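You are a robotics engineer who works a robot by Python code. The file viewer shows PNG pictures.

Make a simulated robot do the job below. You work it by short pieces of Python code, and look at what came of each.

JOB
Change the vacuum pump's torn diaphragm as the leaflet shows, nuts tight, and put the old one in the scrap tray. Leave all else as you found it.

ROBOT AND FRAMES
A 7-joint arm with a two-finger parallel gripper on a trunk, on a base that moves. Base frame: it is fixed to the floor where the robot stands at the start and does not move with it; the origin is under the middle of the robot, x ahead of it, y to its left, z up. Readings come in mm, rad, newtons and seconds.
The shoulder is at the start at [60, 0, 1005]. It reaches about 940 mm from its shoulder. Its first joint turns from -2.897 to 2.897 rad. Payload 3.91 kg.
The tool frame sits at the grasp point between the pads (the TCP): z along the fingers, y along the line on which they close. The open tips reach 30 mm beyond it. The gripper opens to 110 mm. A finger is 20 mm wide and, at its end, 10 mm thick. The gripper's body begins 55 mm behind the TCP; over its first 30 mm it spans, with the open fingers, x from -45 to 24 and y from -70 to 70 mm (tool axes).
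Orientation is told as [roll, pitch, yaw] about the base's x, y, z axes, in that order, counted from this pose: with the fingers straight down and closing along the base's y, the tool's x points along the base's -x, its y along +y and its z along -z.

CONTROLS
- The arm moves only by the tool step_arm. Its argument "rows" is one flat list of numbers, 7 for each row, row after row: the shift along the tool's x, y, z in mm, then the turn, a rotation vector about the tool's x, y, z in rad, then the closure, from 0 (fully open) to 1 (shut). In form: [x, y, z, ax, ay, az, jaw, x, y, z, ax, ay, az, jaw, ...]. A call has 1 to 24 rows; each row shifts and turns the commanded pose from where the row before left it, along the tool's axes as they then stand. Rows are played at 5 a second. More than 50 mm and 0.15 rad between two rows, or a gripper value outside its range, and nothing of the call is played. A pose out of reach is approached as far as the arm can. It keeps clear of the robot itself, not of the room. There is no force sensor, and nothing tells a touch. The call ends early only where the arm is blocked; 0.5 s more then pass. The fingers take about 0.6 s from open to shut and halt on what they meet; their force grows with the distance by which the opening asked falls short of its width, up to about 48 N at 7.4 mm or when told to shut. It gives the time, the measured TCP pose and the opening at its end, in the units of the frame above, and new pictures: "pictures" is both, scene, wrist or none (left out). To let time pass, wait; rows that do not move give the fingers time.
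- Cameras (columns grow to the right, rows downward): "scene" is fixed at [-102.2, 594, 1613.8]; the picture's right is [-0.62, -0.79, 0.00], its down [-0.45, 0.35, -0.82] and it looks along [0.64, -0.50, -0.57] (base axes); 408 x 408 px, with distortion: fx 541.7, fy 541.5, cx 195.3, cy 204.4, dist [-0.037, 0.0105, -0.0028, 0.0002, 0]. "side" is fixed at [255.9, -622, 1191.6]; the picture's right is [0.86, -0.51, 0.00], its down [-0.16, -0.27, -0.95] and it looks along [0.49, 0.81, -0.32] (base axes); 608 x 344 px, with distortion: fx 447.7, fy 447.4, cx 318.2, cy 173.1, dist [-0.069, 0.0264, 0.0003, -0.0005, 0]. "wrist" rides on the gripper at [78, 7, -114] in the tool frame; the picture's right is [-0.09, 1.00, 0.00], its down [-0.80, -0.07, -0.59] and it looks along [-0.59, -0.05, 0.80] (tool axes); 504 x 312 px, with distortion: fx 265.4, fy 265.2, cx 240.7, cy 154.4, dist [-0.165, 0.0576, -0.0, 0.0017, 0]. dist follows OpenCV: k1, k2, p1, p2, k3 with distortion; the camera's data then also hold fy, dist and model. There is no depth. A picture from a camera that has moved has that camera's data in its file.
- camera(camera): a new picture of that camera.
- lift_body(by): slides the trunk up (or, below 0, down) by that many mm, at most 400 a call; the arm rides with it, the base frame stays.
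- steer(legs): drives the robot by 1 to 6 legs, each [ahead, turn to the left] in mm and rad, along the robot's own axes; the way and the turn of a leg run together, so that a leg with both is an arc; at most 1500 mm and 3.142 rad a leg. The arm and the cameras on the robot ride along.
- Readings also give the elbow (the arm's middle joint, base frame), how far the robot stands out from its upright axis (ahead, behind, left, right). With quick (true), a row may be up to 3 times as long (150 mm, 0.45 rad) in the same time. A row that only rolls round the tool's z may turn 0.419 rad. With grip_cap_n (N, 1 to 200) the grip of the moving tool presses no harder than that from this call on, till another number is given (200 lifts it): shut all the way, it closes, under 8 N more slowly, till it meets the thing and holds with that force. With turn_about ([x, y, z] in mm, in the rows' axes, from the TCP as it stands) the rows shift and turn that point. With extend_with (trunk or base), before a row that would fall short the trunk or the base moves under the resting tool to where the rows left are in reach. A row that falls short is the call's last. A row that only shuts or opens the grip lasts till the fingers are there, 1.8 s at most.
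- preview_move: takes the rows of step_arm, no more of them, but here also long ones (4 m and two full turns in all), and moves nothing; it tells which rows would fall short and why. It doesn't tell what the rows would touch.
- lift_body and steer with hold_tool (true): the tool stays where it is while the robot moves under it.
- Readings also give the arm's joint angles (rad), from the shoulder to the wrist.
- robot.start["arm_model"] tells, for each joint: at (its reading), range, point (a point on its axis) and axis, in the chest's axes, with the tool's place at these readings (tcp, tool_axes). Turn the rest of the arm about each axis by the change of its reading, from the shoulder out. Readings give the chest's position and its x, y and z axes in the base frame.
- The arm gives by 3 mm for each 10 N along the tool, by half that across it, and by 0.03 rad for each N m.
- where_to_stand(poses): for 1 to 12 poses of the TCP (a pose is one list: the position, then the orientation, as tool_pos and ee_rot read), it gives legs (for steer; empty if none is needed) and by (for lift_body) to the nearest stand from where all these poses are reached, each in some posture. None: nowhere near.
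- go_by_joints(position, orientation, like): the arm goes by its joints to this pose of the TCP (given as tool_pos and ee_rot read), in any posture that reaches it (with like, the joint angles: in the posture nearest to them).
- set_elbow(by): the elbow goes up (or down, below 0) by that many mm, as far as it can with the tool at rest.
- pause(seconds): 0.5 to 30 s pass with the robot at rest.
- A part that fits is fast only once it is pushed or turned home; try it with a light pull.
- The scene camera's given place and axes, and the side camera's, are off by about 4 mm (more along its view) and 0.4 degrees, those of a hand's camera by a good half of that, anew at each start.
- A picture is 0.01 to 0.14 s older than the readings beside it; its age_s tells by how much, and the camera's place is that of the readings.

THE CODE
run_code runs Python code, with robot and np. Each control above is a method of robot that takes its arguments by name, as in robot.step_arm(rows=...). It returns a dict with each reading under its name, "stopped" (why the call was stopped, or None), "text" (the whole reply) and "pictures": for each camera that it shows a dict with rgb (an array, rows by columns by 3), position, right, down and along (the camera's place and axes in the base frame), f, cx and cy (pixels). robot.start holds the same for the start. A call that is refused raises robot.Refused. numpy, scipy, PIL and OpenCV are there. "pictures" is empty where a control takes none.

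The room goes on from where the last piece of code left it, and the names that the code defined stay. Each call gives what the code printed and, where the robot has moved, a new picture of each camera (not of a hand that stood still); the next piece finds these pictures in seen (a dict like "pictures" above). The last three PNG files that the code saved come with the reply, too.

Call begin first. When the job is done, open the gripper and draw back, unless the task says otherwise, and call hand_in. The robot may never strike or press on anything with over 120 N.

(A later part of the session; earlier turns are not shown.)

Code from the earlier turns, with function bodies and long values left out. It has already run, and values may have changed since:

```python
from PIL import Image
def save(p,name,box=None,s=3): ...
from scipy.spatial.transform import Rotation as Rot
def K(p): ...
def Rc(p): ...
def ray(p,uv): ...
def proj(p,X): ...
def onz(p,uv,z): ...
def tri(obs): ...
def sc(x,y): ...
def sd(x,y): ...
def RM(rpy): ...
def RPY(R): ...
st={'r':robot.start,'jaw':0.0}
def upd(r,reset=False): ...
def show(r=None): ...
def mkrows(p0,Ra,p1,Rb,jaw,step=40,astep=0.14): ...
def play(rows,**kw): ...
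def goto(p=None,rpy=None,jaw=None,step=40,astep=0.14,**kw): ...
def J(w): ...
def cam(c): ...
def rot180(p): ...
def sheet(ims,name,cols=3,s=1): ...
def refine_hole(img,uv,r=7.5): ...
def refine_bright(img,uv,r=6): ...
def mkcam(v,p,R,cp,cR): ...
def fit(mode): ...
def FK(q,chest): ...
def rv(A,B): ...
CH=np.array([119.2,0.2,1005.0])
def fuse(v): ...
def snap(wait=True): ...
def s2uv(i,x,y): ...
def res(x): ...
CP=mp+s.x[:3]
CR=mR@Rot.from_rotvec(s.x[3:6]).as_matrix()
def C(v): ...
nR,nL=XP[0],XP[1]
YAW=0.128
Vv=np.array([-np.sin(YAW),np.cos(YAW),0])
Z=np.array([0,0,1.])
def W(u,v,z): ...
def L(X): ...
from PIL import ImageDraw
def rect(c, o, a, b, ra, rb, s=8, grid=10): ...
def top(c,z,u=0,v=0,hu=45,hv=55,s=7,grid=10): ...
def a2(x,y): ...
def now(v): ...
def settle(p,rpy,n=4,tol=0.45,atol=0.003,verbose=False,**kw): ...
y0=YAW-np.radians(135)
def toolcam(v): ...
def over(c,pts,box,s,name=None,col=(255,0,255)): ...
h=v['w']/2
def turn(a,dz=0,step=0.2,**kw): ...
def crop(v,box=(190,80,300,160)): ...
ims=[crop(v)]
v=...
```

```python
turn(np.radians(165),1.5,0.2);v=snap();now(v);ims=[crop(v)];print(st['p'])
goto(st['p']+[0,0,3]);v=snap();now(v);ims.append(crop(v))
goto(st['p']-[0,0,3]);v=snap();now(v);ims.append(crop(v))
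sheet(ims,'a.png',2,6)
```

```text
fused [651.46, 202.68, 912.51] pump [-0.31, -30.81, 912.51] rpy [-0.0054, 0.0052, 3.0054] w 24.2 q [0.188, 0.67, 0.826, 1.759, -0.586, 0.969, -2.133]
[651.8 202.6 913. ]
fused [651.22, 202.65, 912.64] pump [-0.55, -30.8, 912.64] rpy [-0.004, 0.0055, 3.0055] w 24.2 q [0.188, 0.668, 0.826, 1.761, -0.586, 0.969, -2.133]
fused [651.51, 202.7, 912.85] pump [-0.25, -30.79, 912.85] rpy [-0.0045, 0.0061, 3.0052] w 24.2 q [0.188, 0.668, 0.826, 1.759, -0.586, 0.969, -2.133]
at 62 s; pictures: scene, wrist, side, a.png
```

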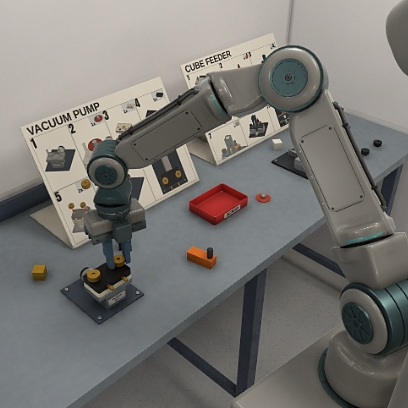

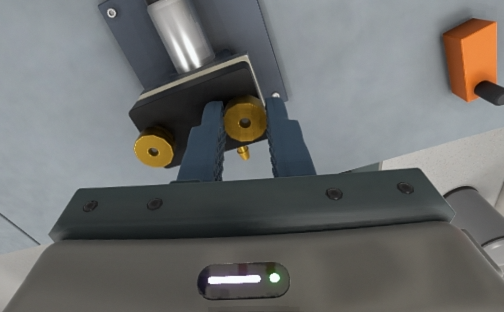

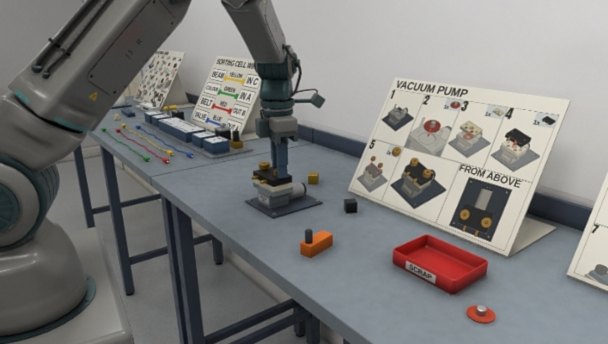

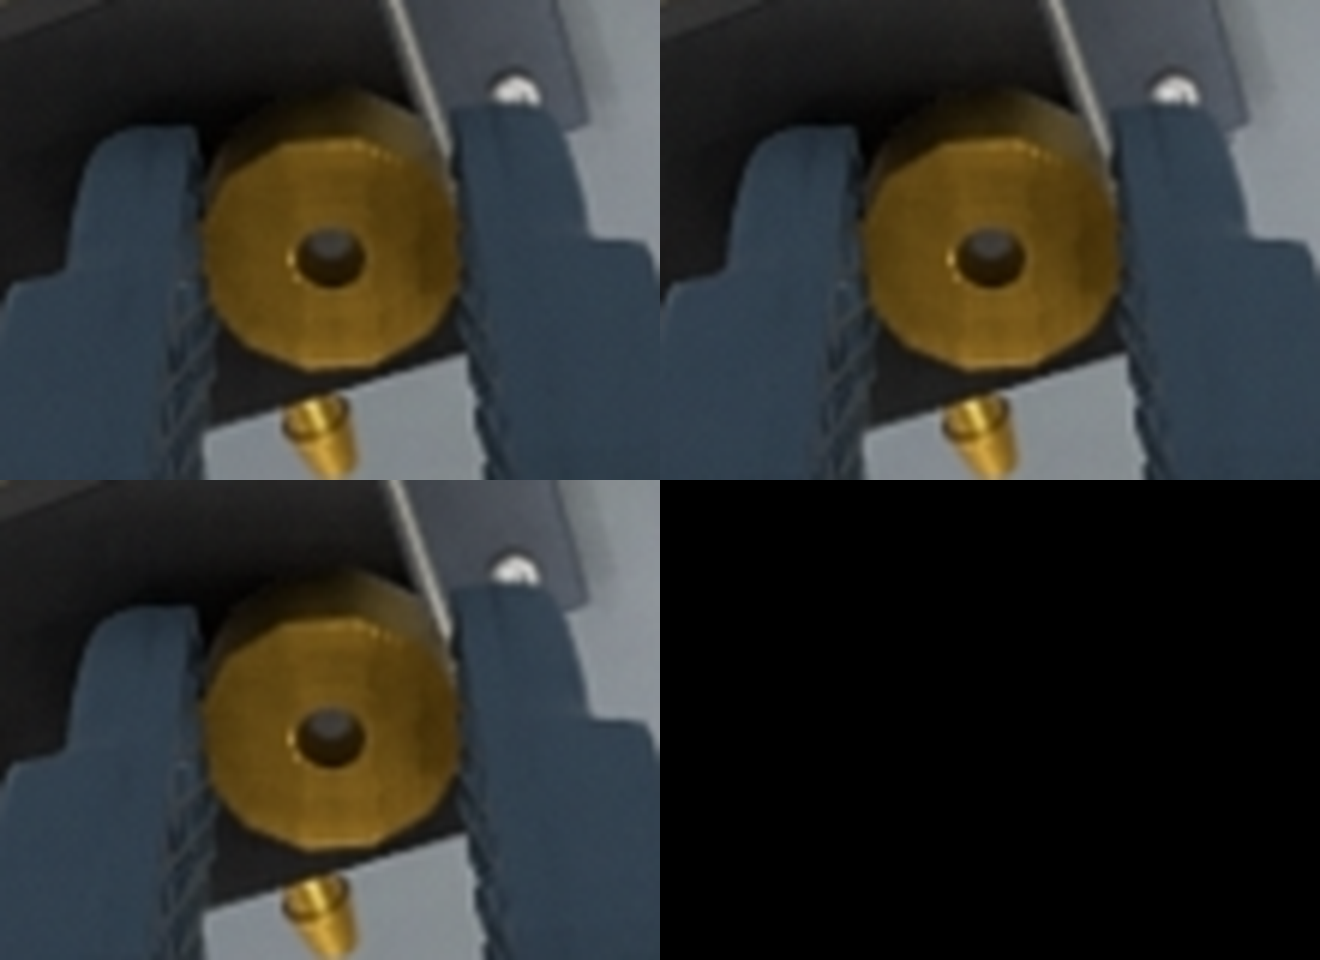

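```python
def pose(r=None):
    r=r or st['r']
    dz=r['chest position'][2]-1005
    f,fR=FK(r['joint angles'],CH+[0,0,dz if abs(dz)>1.5 else 0])
    return 0.4*np.array(r['tool_pos'])+0.6*f
def stroke_out(xy,z0,pull=2.5,pitch=1.6,seg=60,nseg=5):
    # open, wind back, grip at height z0, turn anticlockwise under light pull
    goto(jaw=J(42))
    turn(-np.radians(seg*nseg),0,0.35)
    goto([xy[0],xy[1],z0]);goto(jaw=1.0);zs=pose()[2];print('grip',st['r']['width'],pose())
    goto(st['p']+[0,0,pull]);print(' pull',pose())
    for k in range(nseg):
        turn(np.radians(seg),pitch*seg/360,0.21);z=pose()[2]
        print(' ',(k+1)*seg,pose(),'rise',round(z-zs,2),'lag',round(st['p'][2]-z,2),st['r']['width'],st['r']['ee_rot'])
stroke_out(nR,913)
v=snap();now(v);sheet([crop(v)],'a.png',1,6)
```

```text
grip 24.5 [651.5 202.8 912.9]
 pull [651.6 202.9 913.4]
  60 [651.1 202.1 913.2] rise 0.3 lag 2.61 24.5 [0.004, 0.001, -1.177]
  120 [651.  201.8 913.5] rise 0.61 lag 2.56 24.5 [0.005, -0.002, -0.133]
  180 [651.5 202.2 913.5] rise 0.59 lag 2.84 24.4 [0.0, -0.006, 0.916]
  240 [651.1 201.3 913.8] rise 0.94 lag 2.76 24.5 [-0.005, 0.002, 1.965]
  300 [651.1 202.  914.3] rise 1.41 lag 2.56 24.4 [-0.001, 0.004, 3.012]
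fused [651.46, 202.22, 914.1] pump [-0.36, -31.26, 914.1] rpy [-0.0017, 0.0039, 3.0117] w 24.4 q [0.178, 0.661, 0.812, 1.756, -0.571, 0.972, -2.15]
at 75 s; pictures: scene, wrist, side, a.png
```

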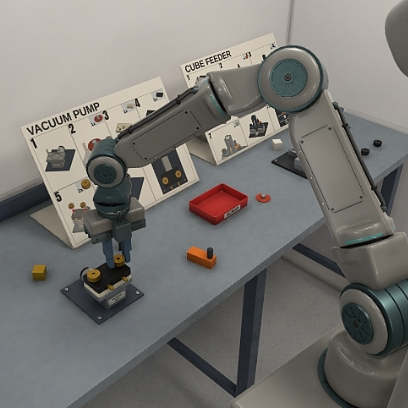

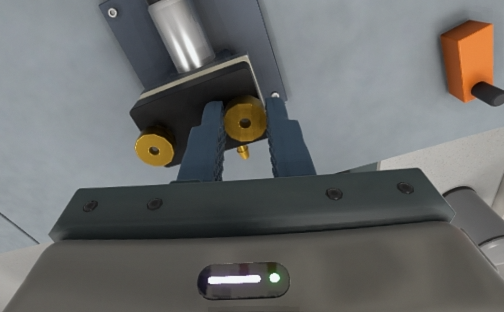

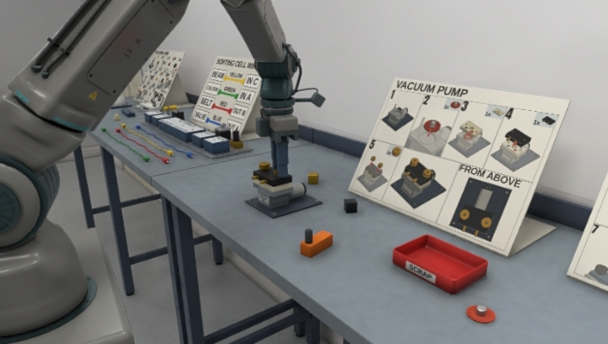

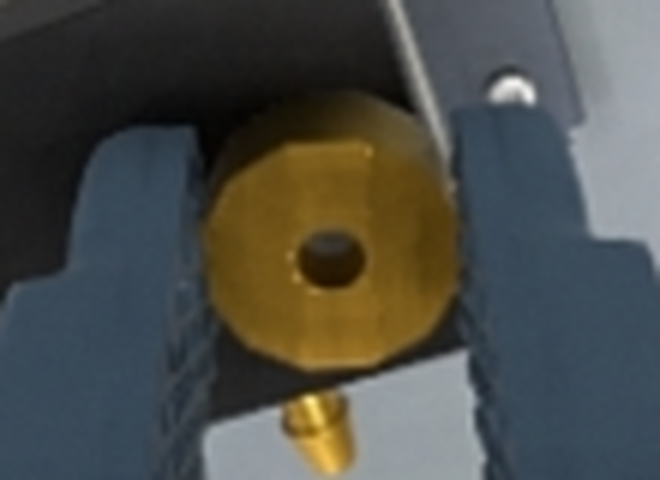

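```python
def stroke_out(xy,z0,pull=3,pitch=1.5,seg=60,nseg=5,back=True):
    if back:
        goto(st['p']-[0,0,st.get('pull',2.5)])
        goto(jaw=J(42))
        turn(-np.radians(seg*nseg),0,0.35)
    goto([xy[0],xy[1],z0]);goto(jaw=1.0);zs=pose()[2];print('grip',st['r']['width'],pose(),st['r']['ee_rot'])
    goto(st['p']+[0,0,pull]);st['pull']=pull
    for k in range(nseg):
        turn(np.radians(seg),pitch*seg/360,0.21);z=pose()[2]
        ex=z-zs-pitch*seg/360*(k+1)
        print(' ',(k+1)*seg,pose(),'extra',round(ex,2),st['r']['width'],st['r']['ee_rot'])
        if st['r']['stopped']: return (k+1)*seg,None
        if ex>1.3: return (k+1)*seg,True
    return seg*nseg,False
totR=600
for i in range(2):
    a,free=stroke_out(nR,911.5+totR/360*1.5);totR+=a
    if free is not False: break
print(totR,free)
v=snap();now(v);sheet([crop(v)],'a.png',1,6)
```

```text
grip 24.2 [651.7 201.9 915.6] [0.005, 0.01, -2.231]
  60 [651.4 202.4 916. ] extra 0.15 24.2 [0.004, 0.001, -1.18]
  120 [651.4 202.4 915.8] extra -0.3 24.1 [0.002, -0.004, -0.13]
  180 [651.  201.8 915.9] extra -0.44 24.2 [-0.001, -0.006, 0.917]
  240 [651.5 201.8 916.7] extra 0.06 24.1 [-0.003, -0.002, 1.961]
  300 [651.5 201.7 916.7] extra -0.11 24.1 [-0.002, 0.005, 3.009]
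grip 24.1 [651.6 201.7 915. ] [0.006, 0.006, -2.227]
  60 [651.8 202.7 916. ] extra 0.74 24.1 [0.003, 0.002, -1.177]
  120 [651.8 202.3 915.6] extra 0.09 24.1 [0.005, -0.002, -0.131]
  180 [651.4 202.6 915.7] extra -0.01 24.1 [-0.001, -0.004, 0.916]
  240 [650.7 202.5 916.9] extra 0.95 24.1 [-0.005, -0.004, 1.961]
  300 [650.8 202.  916.6] extra 0.35 24.1 [-0.002, 0.001, 3.008]
1200 False
fused [651.3, 202.53, 916.42] pump [-0.48, -30.93, 916.42] rpy [-0.0021, 0.0015, 3.0077] w 24.1 q [0.171, 0.653, 0.799, 1.752, -0.553, 0.974, -2.161]
at 101 s; pictures: scene, wrist, side, a.png
```

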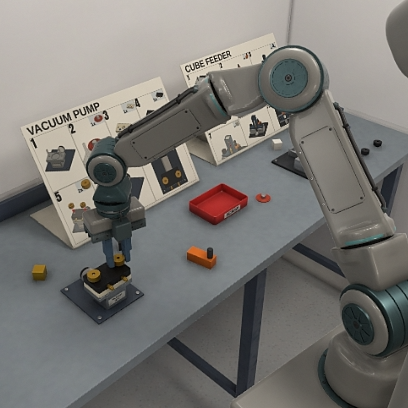

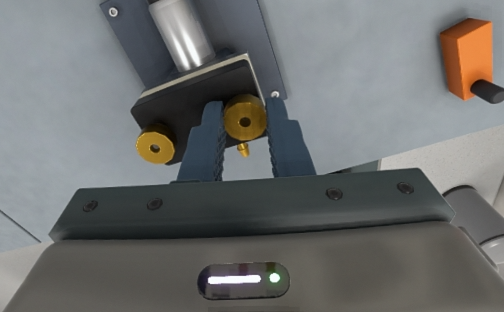

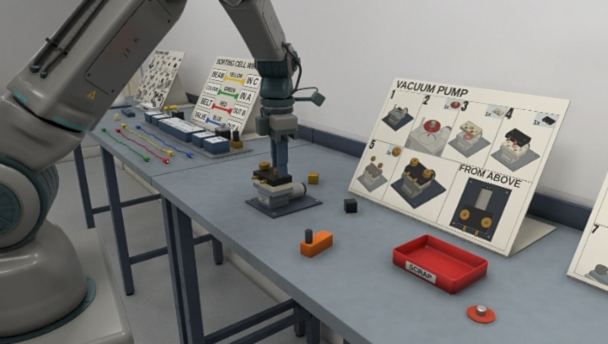

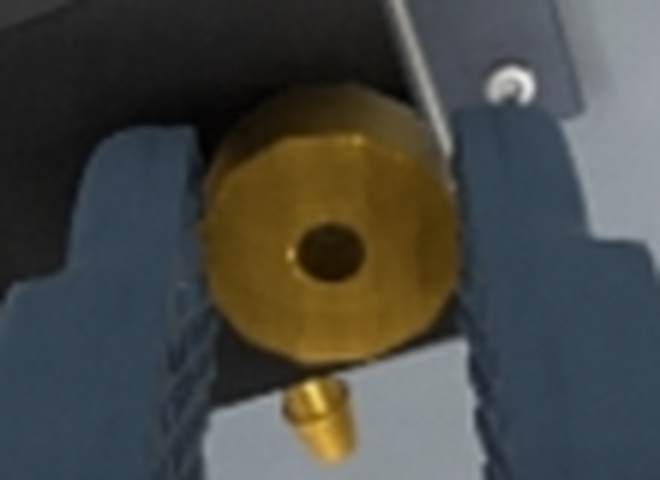

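```python
def nutz(v,xy,z):
    c=C(v);uv=refine_hole(v['rgb'],proj(c,[xy[0],xy[1],z])[0]);o,d=ray(c,uv)
    t=((np.array(xy[:2])-o[:2])@d[:2])/(d[:2]@d[:2]);X=o+t*d
    return X,uv
print(nutz(v,nR,897))
for i in range(2):
    a,free=stroke_out(nR,911.5+totR/360*1.25,pitch=1.25);totR+=a
    v=snap();print(totR,nutz(v,nR,892.8+totR/360*1.25))
    if free is not False: break
print(totR,free)
now(v);sheet([crop(v)],'a.png',1,6)
```

```text
(array([651.8, 202.4, 897.5]), array([244.8, 121.6]))
grip 24.5 [651.5 202.4 914.8] [0.005, 0.0, -2.225]
  60 [651.2 202.1 914.6] extra -0.4 24.5 [0.004, 0.001, -1.178]
  120 [651.2 202.2 915.2] extra 0.06 24.5 [0.003, -0.009, -0.131]
  180 [651.2 202.8 915.8] extra 0.42 24.5 [-0.002, -0.008, 0.916]
  240 [651.4 202.5 916.1] extra 0.5 24.5 [-0.003, -0.001, 1.961]
  300 [651.4 203.8 917.8] extra 2.01 24.5 [0.0, 0.007, 3.013]
1500 (array([651.9, 203.3, 899.9]), array([244.8, 122.9]))
1500 True
fused [651.64, 203.41, 917.68] pump [-0.03, -30.11, 917.68] rpy [-0.0001, 0.0069, 3.0092] w 24.5 q [0.164, 0.649, 0.794, 1.752, -0.555, 0.972, -2.159]
at 115 s; pictures: scene, wrist, side, a.png
```

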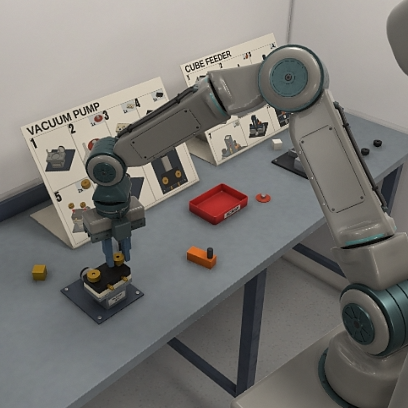

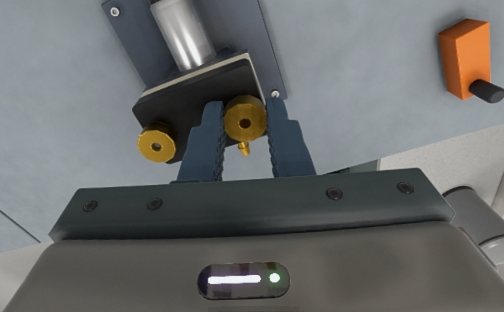

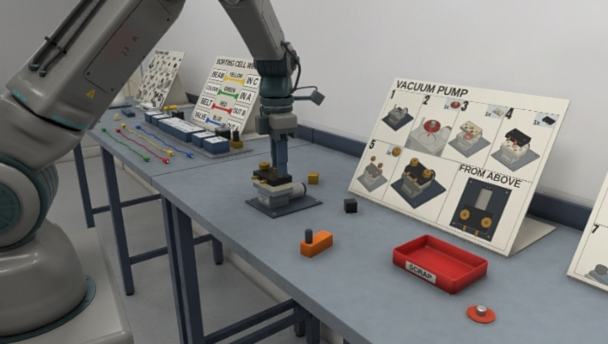

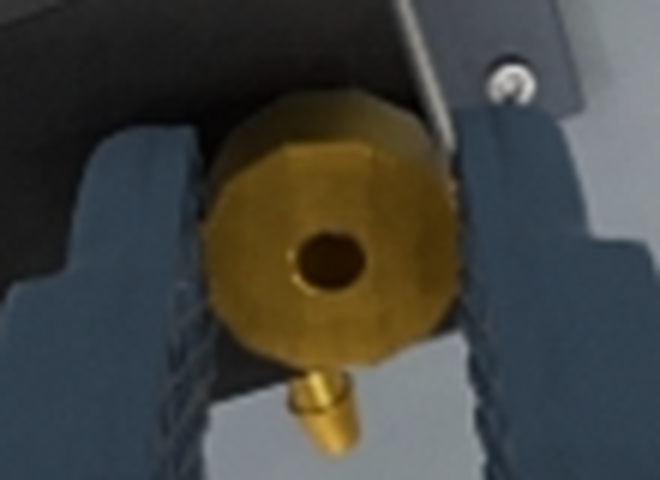

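```python
z0=pose()[2]
goto(st['p']+[0,0,3]);print(pose())
if pose()[2]-z0>1.8:
    goto(st['p']+[0,0,10],step=4);print(pose())
    goto(st['p']+[0,0,15],step=10);print(pose())
v=snap();now(v);sheet([crop(v,(170,40,320,160))],'a.png',1,6)
```

```text
[651.4 203.7 920.3]
[650.8 202.7 930.6]
[650.6 202.5 945.2]
fused [650.9, 203.15, 945.43] pump [-0.8, -30.26, 945.43] rpy [-0.0006, 0.0083, 3.0095] w 0.0 q [0.183, 0.611, 0.822, 1.728, -0.52, 1.026, -2.185]
at 118 s; pictures: scene, wrist, side, a.png
```

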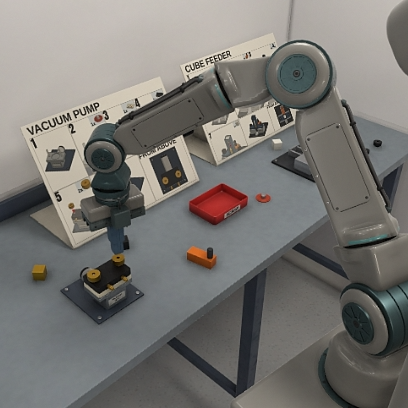

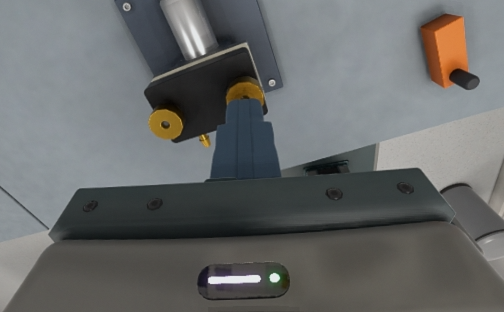

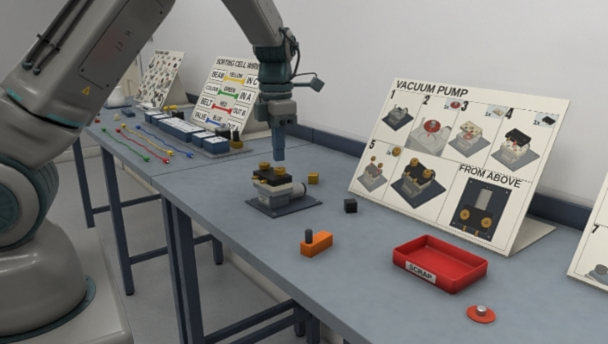

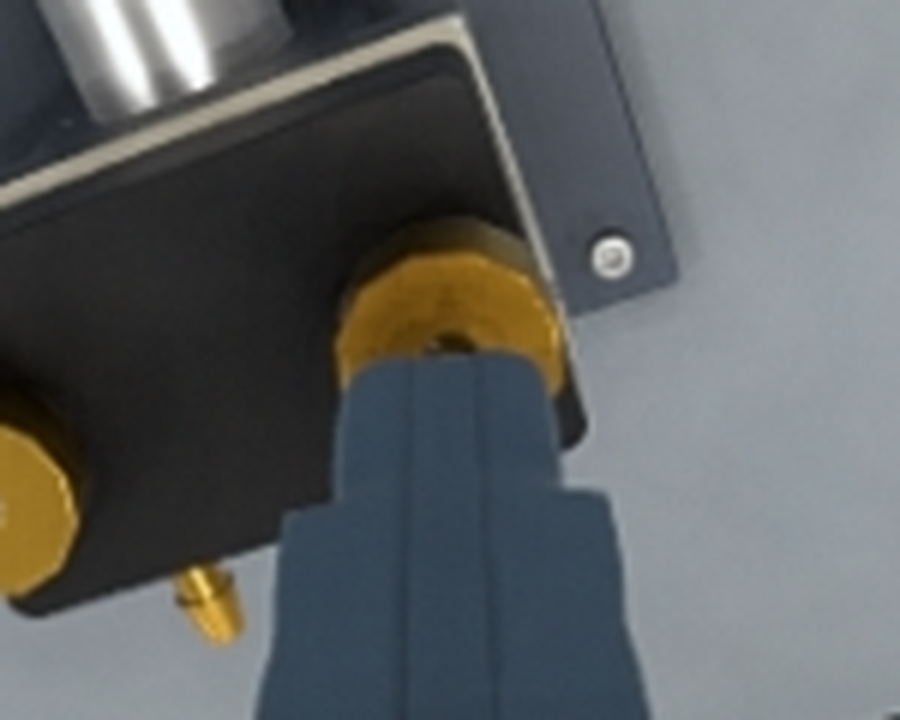

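```python
goto(jaw=J(60));v1=snap();now(v1)
turn(-np.radians(165),0,0.35);v2=snap();now(v2)
goto([622,206,935],[0,-0.55,0.128]);v3=snap();now(v3)
for v in (v1,v2,v3): print(nutz(v,nR,898),nutz(v,nL,893))
sheet([crop(v,(170,40,340,160)) for v in (v1,v2,v3)],'a.png',2,4.5)
sheet([rect(C(v3),W(0,0,0),Vv,Z,(55,-55),(915,850),10,5)],'b.png',1)
```

```text
fused [651.28, 203.6, 945.1] pump [-0.37, -29.87, 945.1] rpy [-0.0005, 0.0076, 3.0095] w 60.3 q [0.183, 0.611, 0.822, 1.728, -0.52, 1.026, -2.185]
fused [651.06, 203.17, 946.25] pump [-0.64, -30.26, 946.25] rpy [-0.0031, -0.004, 0.1277] w 60.3 q [-0.291, 0.478, 0.154, 1.724, -0.093, 0.942, 0.354]
fused [622.34, 205.22, 933.36] pump [-28.87, -24.56, 933.36] rpy [-0.0006, -0.5539, 0.1297] w 60.3 q [-0.778, 0.291, -0.295, 2.197, -0.672, 0.188, 1.021]
(array([651.9, 202.9, 896.3]), array([245. ,  99.7])) (array([640.5, 259.9, 896.4]), array([171.6, 130.1]))
(array([651.8, 202.7, 898.1]), array([243.5, 101.3])) (array([644.1, 263.7, 893.8]), array([333.1,  92.7]))
(array([651.8, 202.3, 897.4]), array([234.9, 110.5])) (array([644. , 263.7, 893.4]), array([325.4,  99.2]))
at 124 s; pictures: scene, wrist, side, a.png, b.png
```

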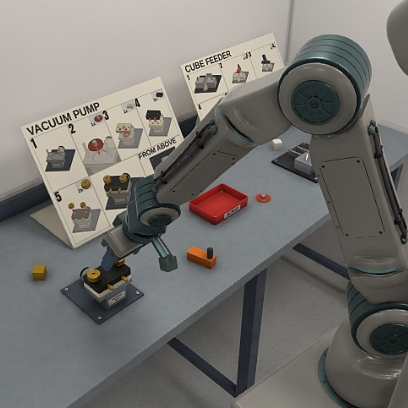

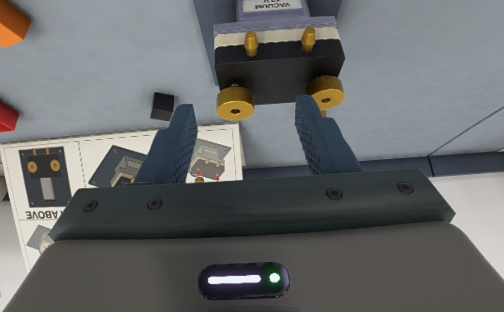

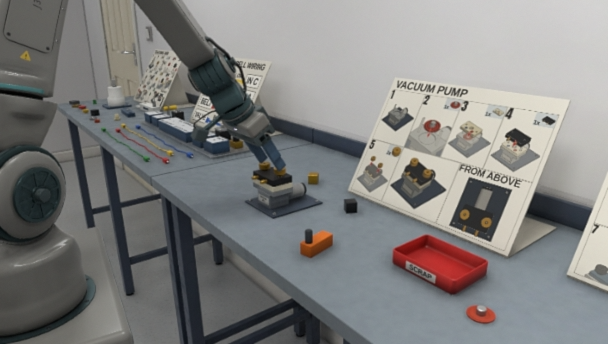

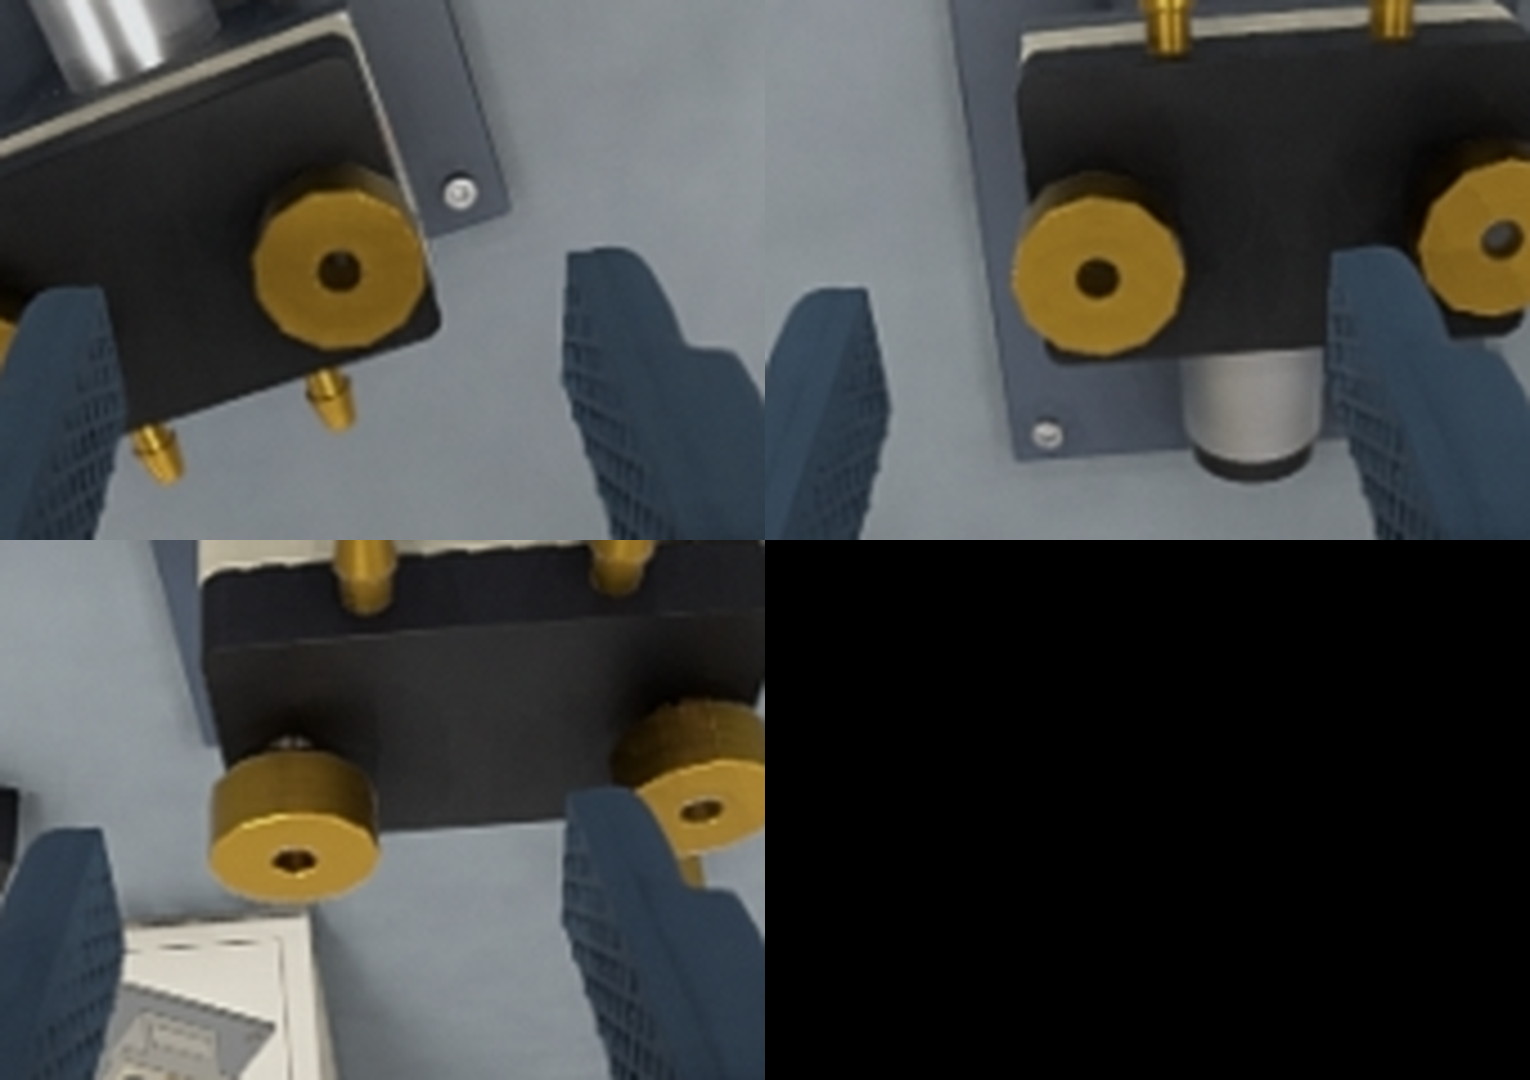

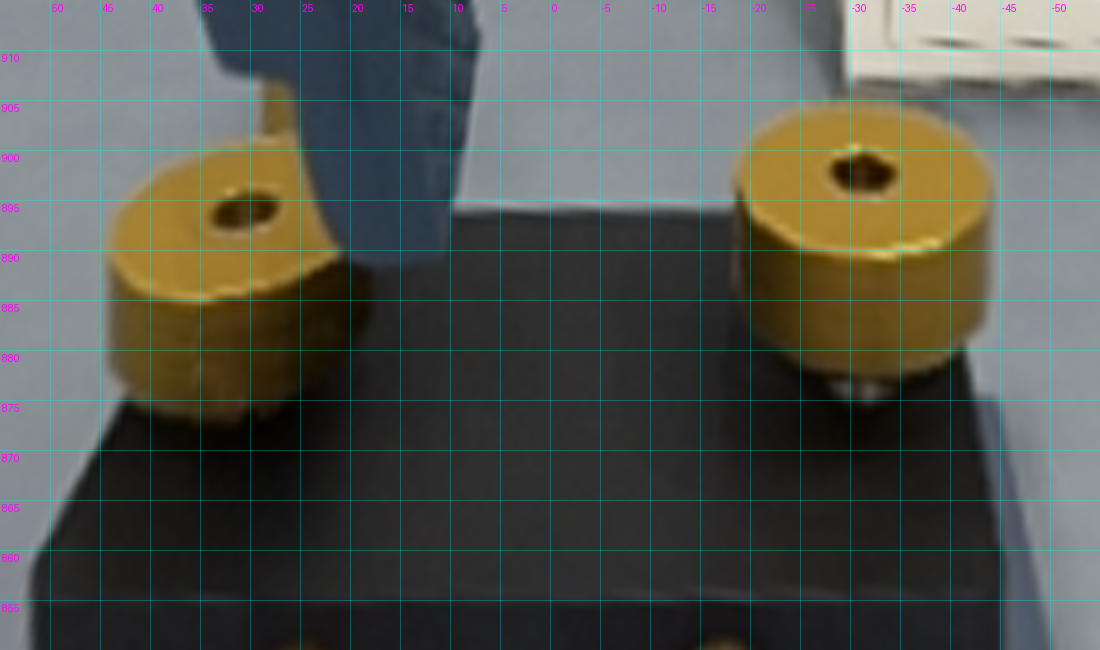

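```python
goto([nR[0]-10,nR[1],945],[0,0,0.128],jaw=J(42))
goto([nR[0],nR[1],935],[0,0,y0]);
v=settle([nR[0],nR[1],915],[0,0,y0],n=2,step=10)
goto(jaw=1.0);ims=[]
def look():
    v=snap();uv=refine_hole(v['rgb'],(245,122));print('cmd',st['p'],'pos',v['fp'],'w',v['w'],'hole',uv.round(2).tolist(),'rpy',RPY(v['fR']).round(4).tolist());ims.append(crop(v));return v
look()
for k in range(3):
    goto(st['p']+[0,0,1.5]);look()
sheet(ims,'a.png',2,6)
```

```text
fused [652.15, 202.74, 914.51] pump [0.39, -30.84, 914.51] rpy [0.0015, -0.0001, -2.2265] w 42.2 q [-0.639, 0.538, -0.311, 1.751, 0.202, 0.883, 2.468]
cmd [651.8 202.6 915. ] pos [652.1 202.8 914.2] w 24.0 hole [244.6, 123.53] rpy [0.0015, -0.0006, -2.2265]
cmd [651.8 202.6 916.5] pos [651.8 203.  916.8] w 24.0 hole [245.19, 123.9] rpy [0.0021, -0.0, -2.2265]
cmd [651.8 202.6 918. ] pos [652.6 202.6 917.6] w 23.9 hole [245.16, 123.85] rpy [0.0022, -0.0, -2.2262]
cmd [651.8 202.6 919.5] pos [652.  202.5 919. ] w 23.9 hole [245.33, 123.89] rpy [0.0019, -0.0004, -2.227]
at 136 s; pictures: scene, wrist, side, a.png
```

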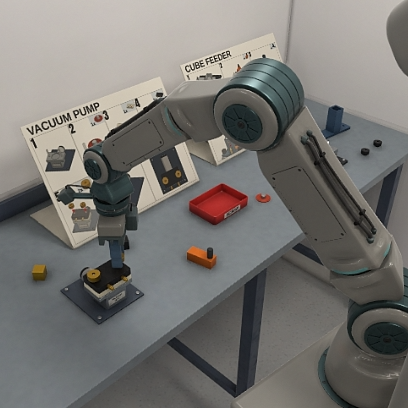

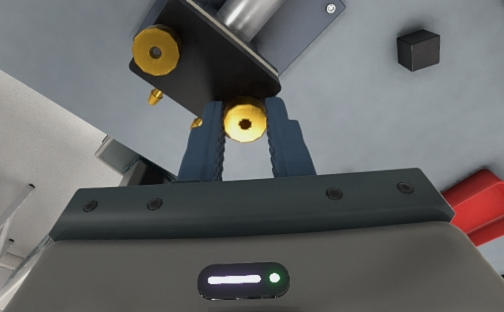

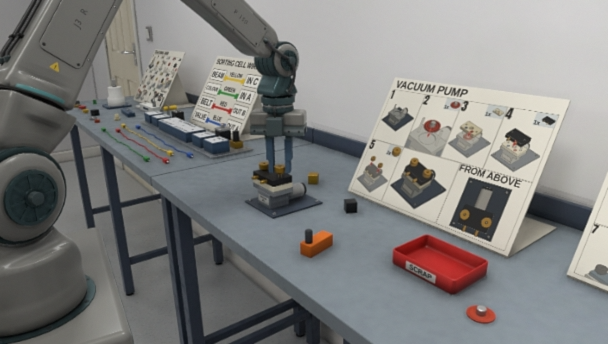

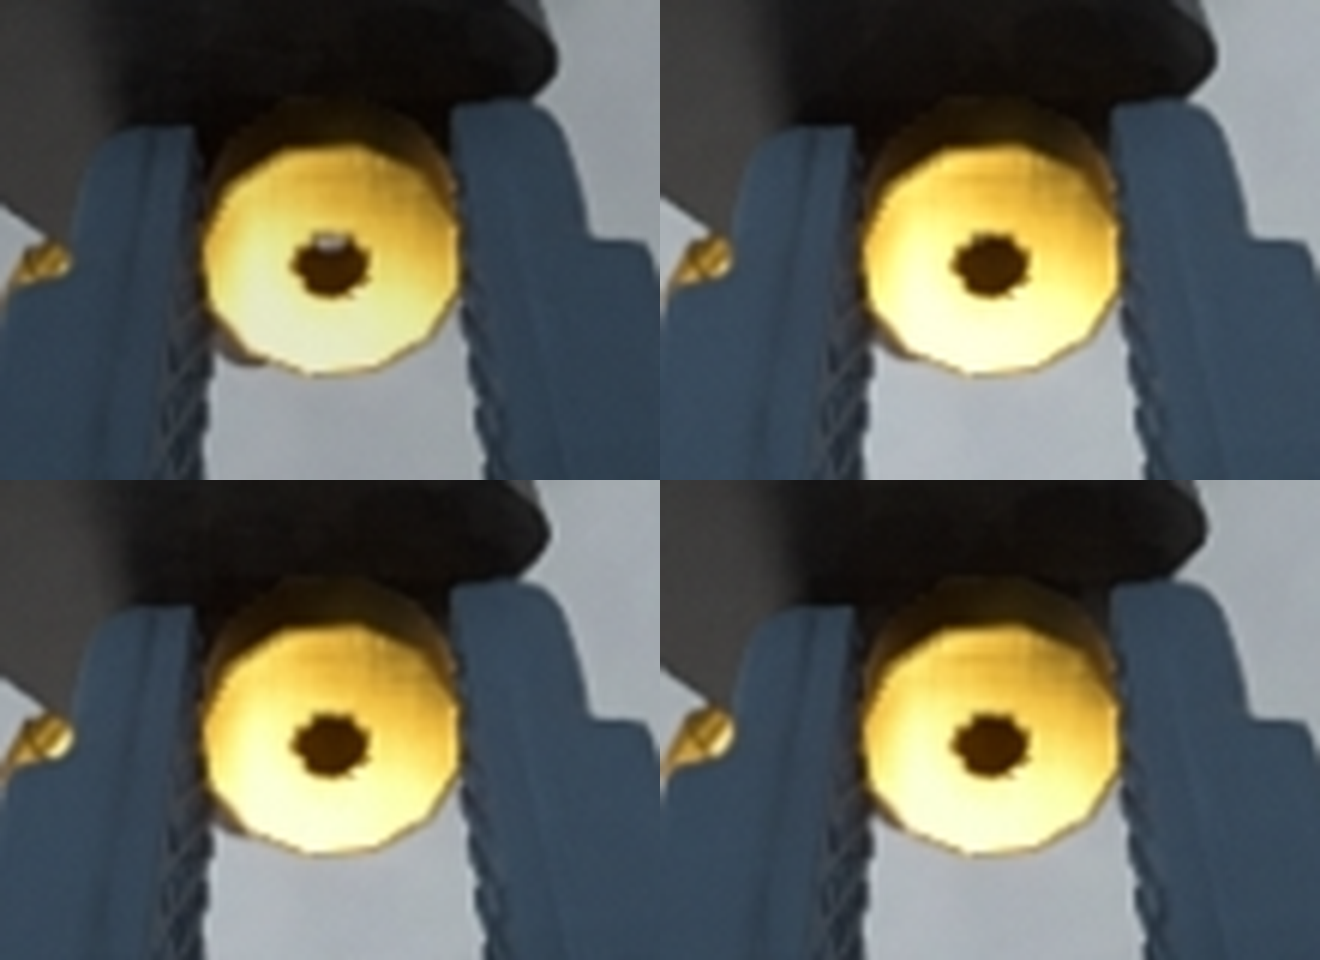

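```python
ims=[]
for k in range(6):
    goto(st['p']+[0,0,1.5]);v=look()
    if abs(refine_hole(v['rgb'],(245,122))[1]-123.88)>0.6 or st['p'][2]-v['fp'][2]>2.5: break
sheet(ims,'a.png',3,4.5)
```

```text
cmd [651.8 202.6 921. ] pos [652.3 202.5 920. ] w 23.9 hole [245.09, 123.81] rpy [0.0029, 0.0004, -2.2266]
cmd [651.8 202.6 922.5] pos [653.  203.1 922.5] w 23.9 hole [245.37, 123.83] rpy [0.0023, -0.0003, -2.2261]
cmd [651.8 202.6 924. ] pos [651.8 203.2 923. ] w 23.9 hole [245.3, 123.89] rpy [0.0024, 0.0001, -2.2267]
cmd [651.8 202.6 925.5] pos [652.8 202.7 924.3] w 23.9 hole [245.36, 123.75] rpy [0.0026, -0.001, -2.2266]
cmd [651.8 202.6 927. ] pos [651.9 204.  925.9] w 23.9 hole [245.01, 123.78] rpy [0.0021, -0.0004, -2.2267]
cmd [651.8 202.6 928.5] pos [651.8 203.2 927.9] w 23.9 hole [245.15, 123.77] rpy [0.0025, -0.0002, -2.2268]
at 142 s; pictures: scene, wrist, side, a.png
```

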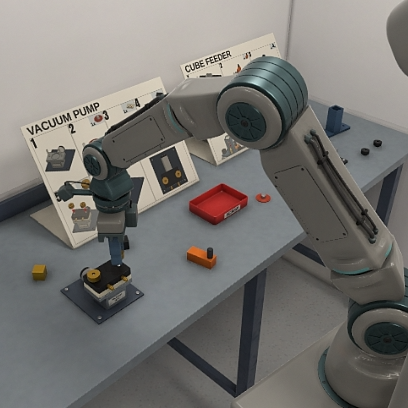

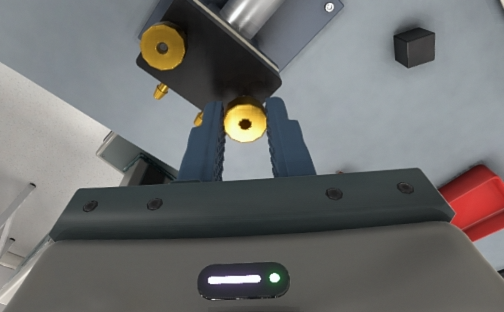

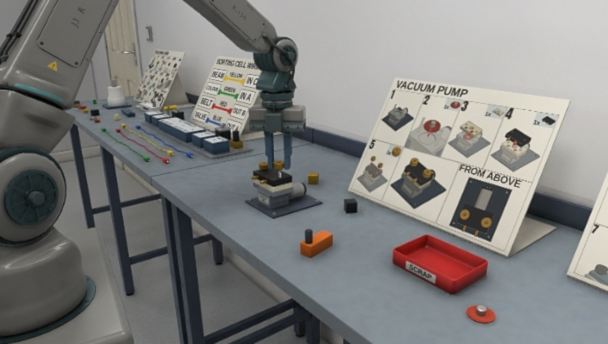

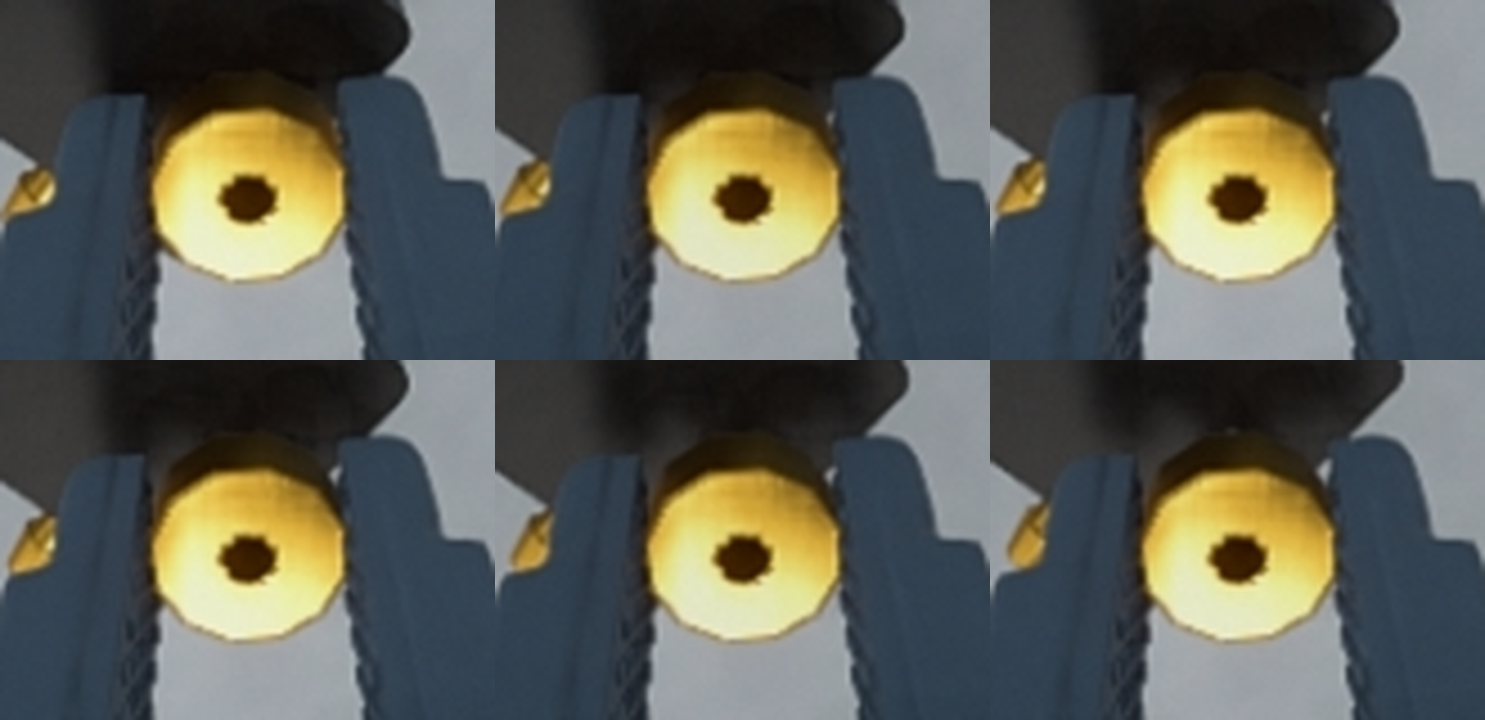

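```python
def chk(wmin,wmax=200):
    w=st['r']['width']
    assert wmin<w<wmax and not st['r']['stopped'],('width/stop',w,st['r']['stopped'])
goto(st['p']+[0,0,15],step=8);chk(22)
parkR=W(-10,-110,0)
goto(parkR+[0,0,943],step=20);chk(22)
goto(parkR+[0,0,850],[0,0,YAW]);chk(22)
ims=[]
v=look()
def lower(zmin,step=1.5,lag=1.6,base=None,verbose=True):
    b=(pose()[2]-st['p'][2]) if base is None else base
    while st['p'][2]>zmin+1e-6:
        goto(st['p']-[0,0,min(step,st['p'][2]-zmin)])
        p=pose();l=p[2]-st['p'][2]-b
        if verbose: print('  cmdz',round(st['p'][2],1),p,'lag',round(l,2),st['r']['width'],st['r']['ee_rot'])
        if l>lag or st['r']['stopped']: return True
    return False
goto(parkR+[0,0,840],step=5);print(pose())
lower(826)
v=look();sheet(ims,'a.png',2,5)
```

```text
cmd [652.  122.9 850. ] pos [652.6 122.4 849. ] w 23.9 hole [244.74, 123.53] rpy [0.002, -0.0016, 0.125]
[652.8 123.4 838.7]
  cmdz 838.5 [652.3 122.2 837.2] lag 0.05 23.9 [0.003, -0.003, 0.123]
  cmdz 837.0 [652.7 122.6 835. ] lag -0.69 23.9 [0.003, -0.003, 0.123]
  cmdz 835.5 [652.4 123.  834.7] lag 0.5 23.9 [0.003, -0.003, 0.123]
  cmdz 834.0 [652.5 122.6 832.5] lag -0.18 23.9 [0.003, -0.001, 0.123]
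  cmdz 832.5 [652.5 122.6 832.1] lag 0.95 23.9 [0.003, -0.003, 0.123]
  cmdz 831.0 [652.8 122.7 832.3] lag 2.59 23.9 [0.003, -0.003, 0.123]
cmd [652.  122.9 831. ] pos [652.5 123.  832.7] w 23.9 hole [244.7, 123.53] rpy [0.0023, -0.0017, 0.1247]
at 153 s; pictures: scene, wrist, side, a.png
```

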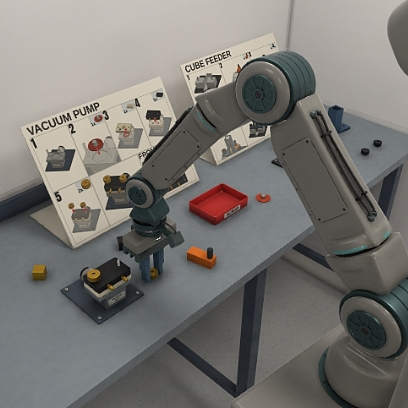

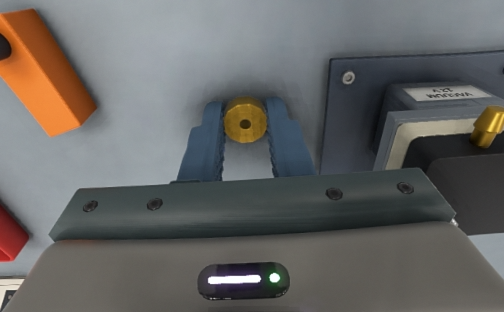

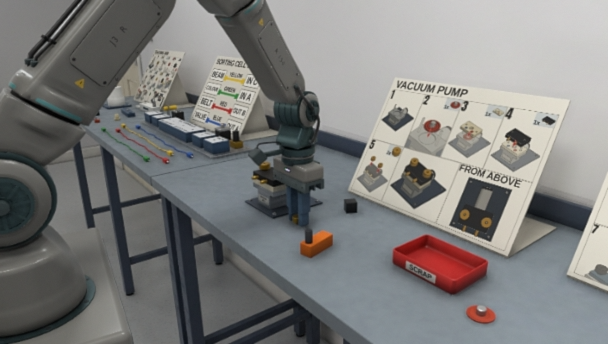

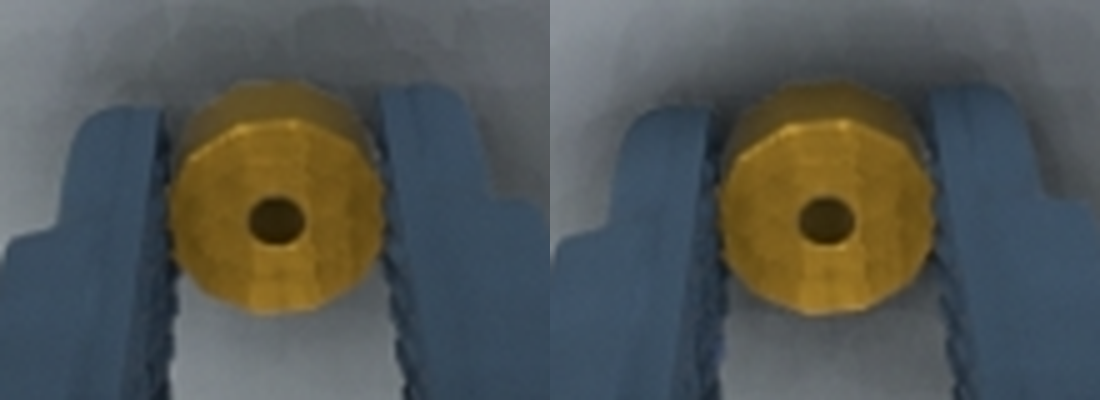

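```python
goto(st['p']+[0,0,1.5]);goto(jaw=J(42));goto(st['p']+[0,0,25],step=10)
vR=snap();print(onz(C(vR),refine_hole(vR['rgb'],proj(C(vR),parkR+[0,0,815])[0]),815))
goto(parkR+[0,0,945])
goto([nL[0],nL[1],940],[0,0,y0]);
v=settle([nL[0],nL[1],925],[0,0,y0],n=2,step=10)
goto([nL[0],nL[1],911.5],step=8);v=snap();now(v);print(nutz(v,nL,892.8))
sheet([crop(vR,(170,40,340,160)),crop(v,(170,40,340,160))],'a.png',2,4.5)
```

```text
[653.1 123.4 815. ]
fused [642.79, 263.84, 924.31] pump [-1.1, 30.97, 924.31] rpy [0.0022, 0.0027, -2.2281] w 42.2 q [-0.674, 0.557, -0.215, 1.669, 0.141, 0.927, 2.635]
fused [642.07, 265.13, 911.71] pump [-1.64, 32.33, 911.71] rpy [0.0022, 0.003, -2.2278] w 42.2 q [-0.675, 0.574, -0.213, 1.681, 0.147, 0.899, 2.632]
(array([643.5, 264.2, 893.3]), array([247.6, 122.3]))
at 164 s; pictures: scene, wrist, side, a.png
```

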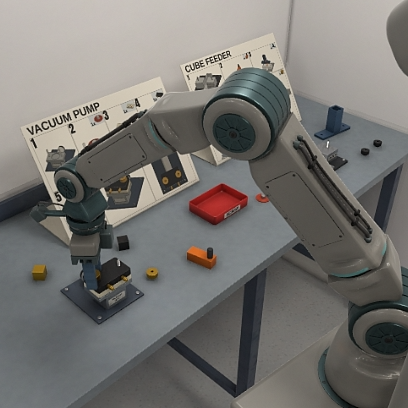

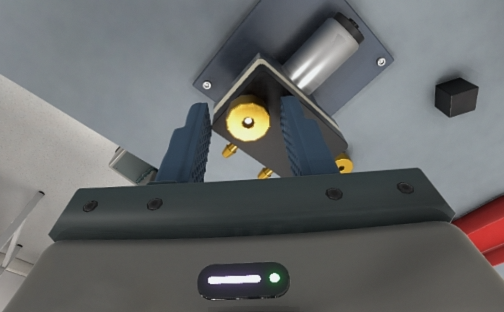

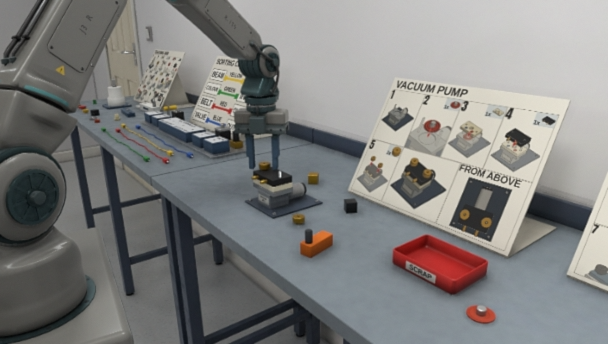

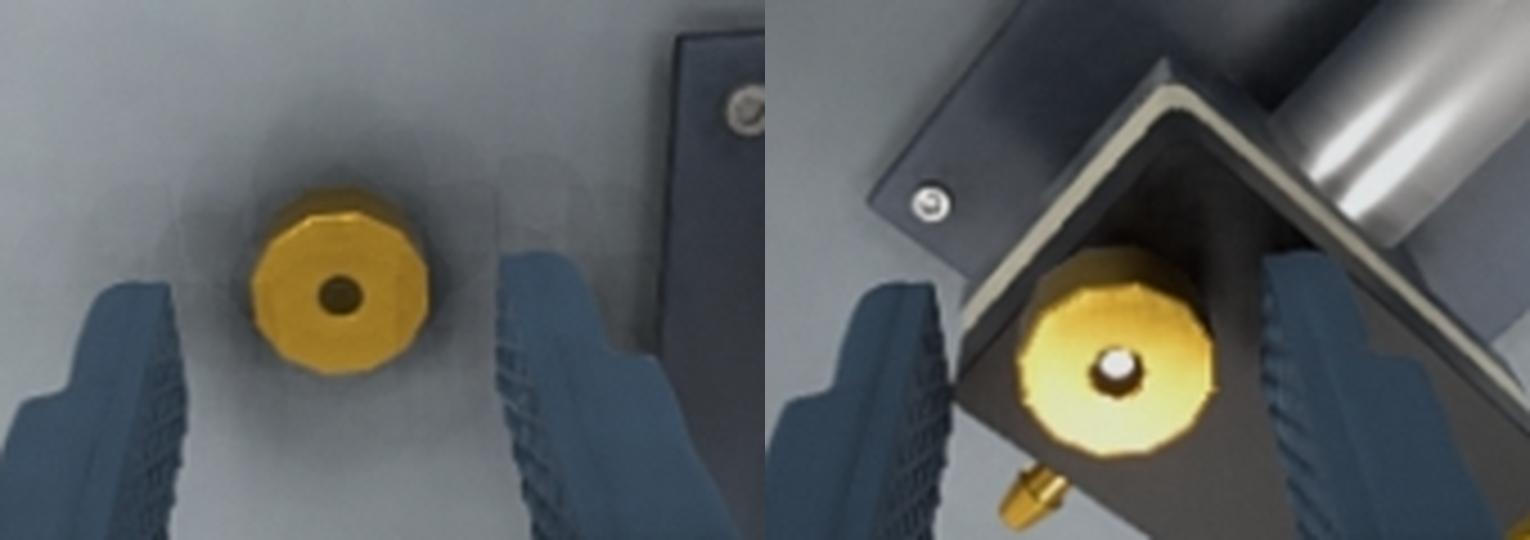

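```python
st['p']=st['p']+0.7*(v['fp']-st['p'])*[1,1,0]
totL=0
for i in range(4):
    a,free=stroke_out(nL,911.5+totL/360*1.25,pitch=1.25,back=i>0,pull=2.5 if i else 1.0,seg=150,nseg=2);totL+=a
    v=snap();print(totL,nutz(v,nL,892.8+totL/360*1.25))
    if free is not False: break
print(totL,free)
now(v);sheet([crop(v)],'a.png',1,6)
```

```text
grip 23.9 [643.8 264.2 911.8] [0.003, 0.001, -2.228]
  150 [643.5 263.7 911.6] extra -0.72 23.9 [0.001, 0.002, 0.395]
  300 [644.1 263.8 912.1] extra -0.74 23.9 [0.002, 0.0, 3.013]
300 (array([643.9, 263.9, 892.9]), array([245. , 122.8]))
grip 24.2 [643.2 262.8 911.4] [-0.005, 0.001, -2.223]
  150 [644.2 263.3 912. ] extra 0.06 24.1 [-0.001, -0.003, 0.397]
  300 [643.  263.6 911.8] extra -0.63 24.1 [-0.002, -0.003, 3.01]
600 (array([643.9, 263.9, 894.4]), array([244.8, 122.2]))
grip 24.1 [643.7 263.9 911. ] [-0.002, -0.001, -2.229]
  150 [643.2 262.7 911.5] extra -0.03 24.1 [-0.002, -0.001, 0.393]
  300 [643.3 263.8 911.5] extra -0.5 24.1 [-0.002, 0.001, 3.012]
900 (array([643.9, 263.9, 896.6]), array([245.1, 125. ]))
grip 24.1 [643.3 263.1 910.7] [0.002, 0.003, -2.224]
  150 [644.8 263.6 911.4] extra 0.19 24.1 [0.002, 0.002, 0.397]
  300 [643.5 263.8 913. ] extra 1.23 24.1 [0.002, -0.007, 3.013]
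1200 (array([643.8, 263.4, 896.5]), array([244.9, 124.1]))
1200 False
fused [643.24, 263.6, 912.11] pump [-0.69, 30.67, 912.11] rpy [0.0011, -0.0053, 3.0158] w 24.1 q [0.138, 0.801, 0.986, 1.67, -0.737, 1.093, -1.944]
at 208 s; pictures: scene, wrist, side, a.png
```

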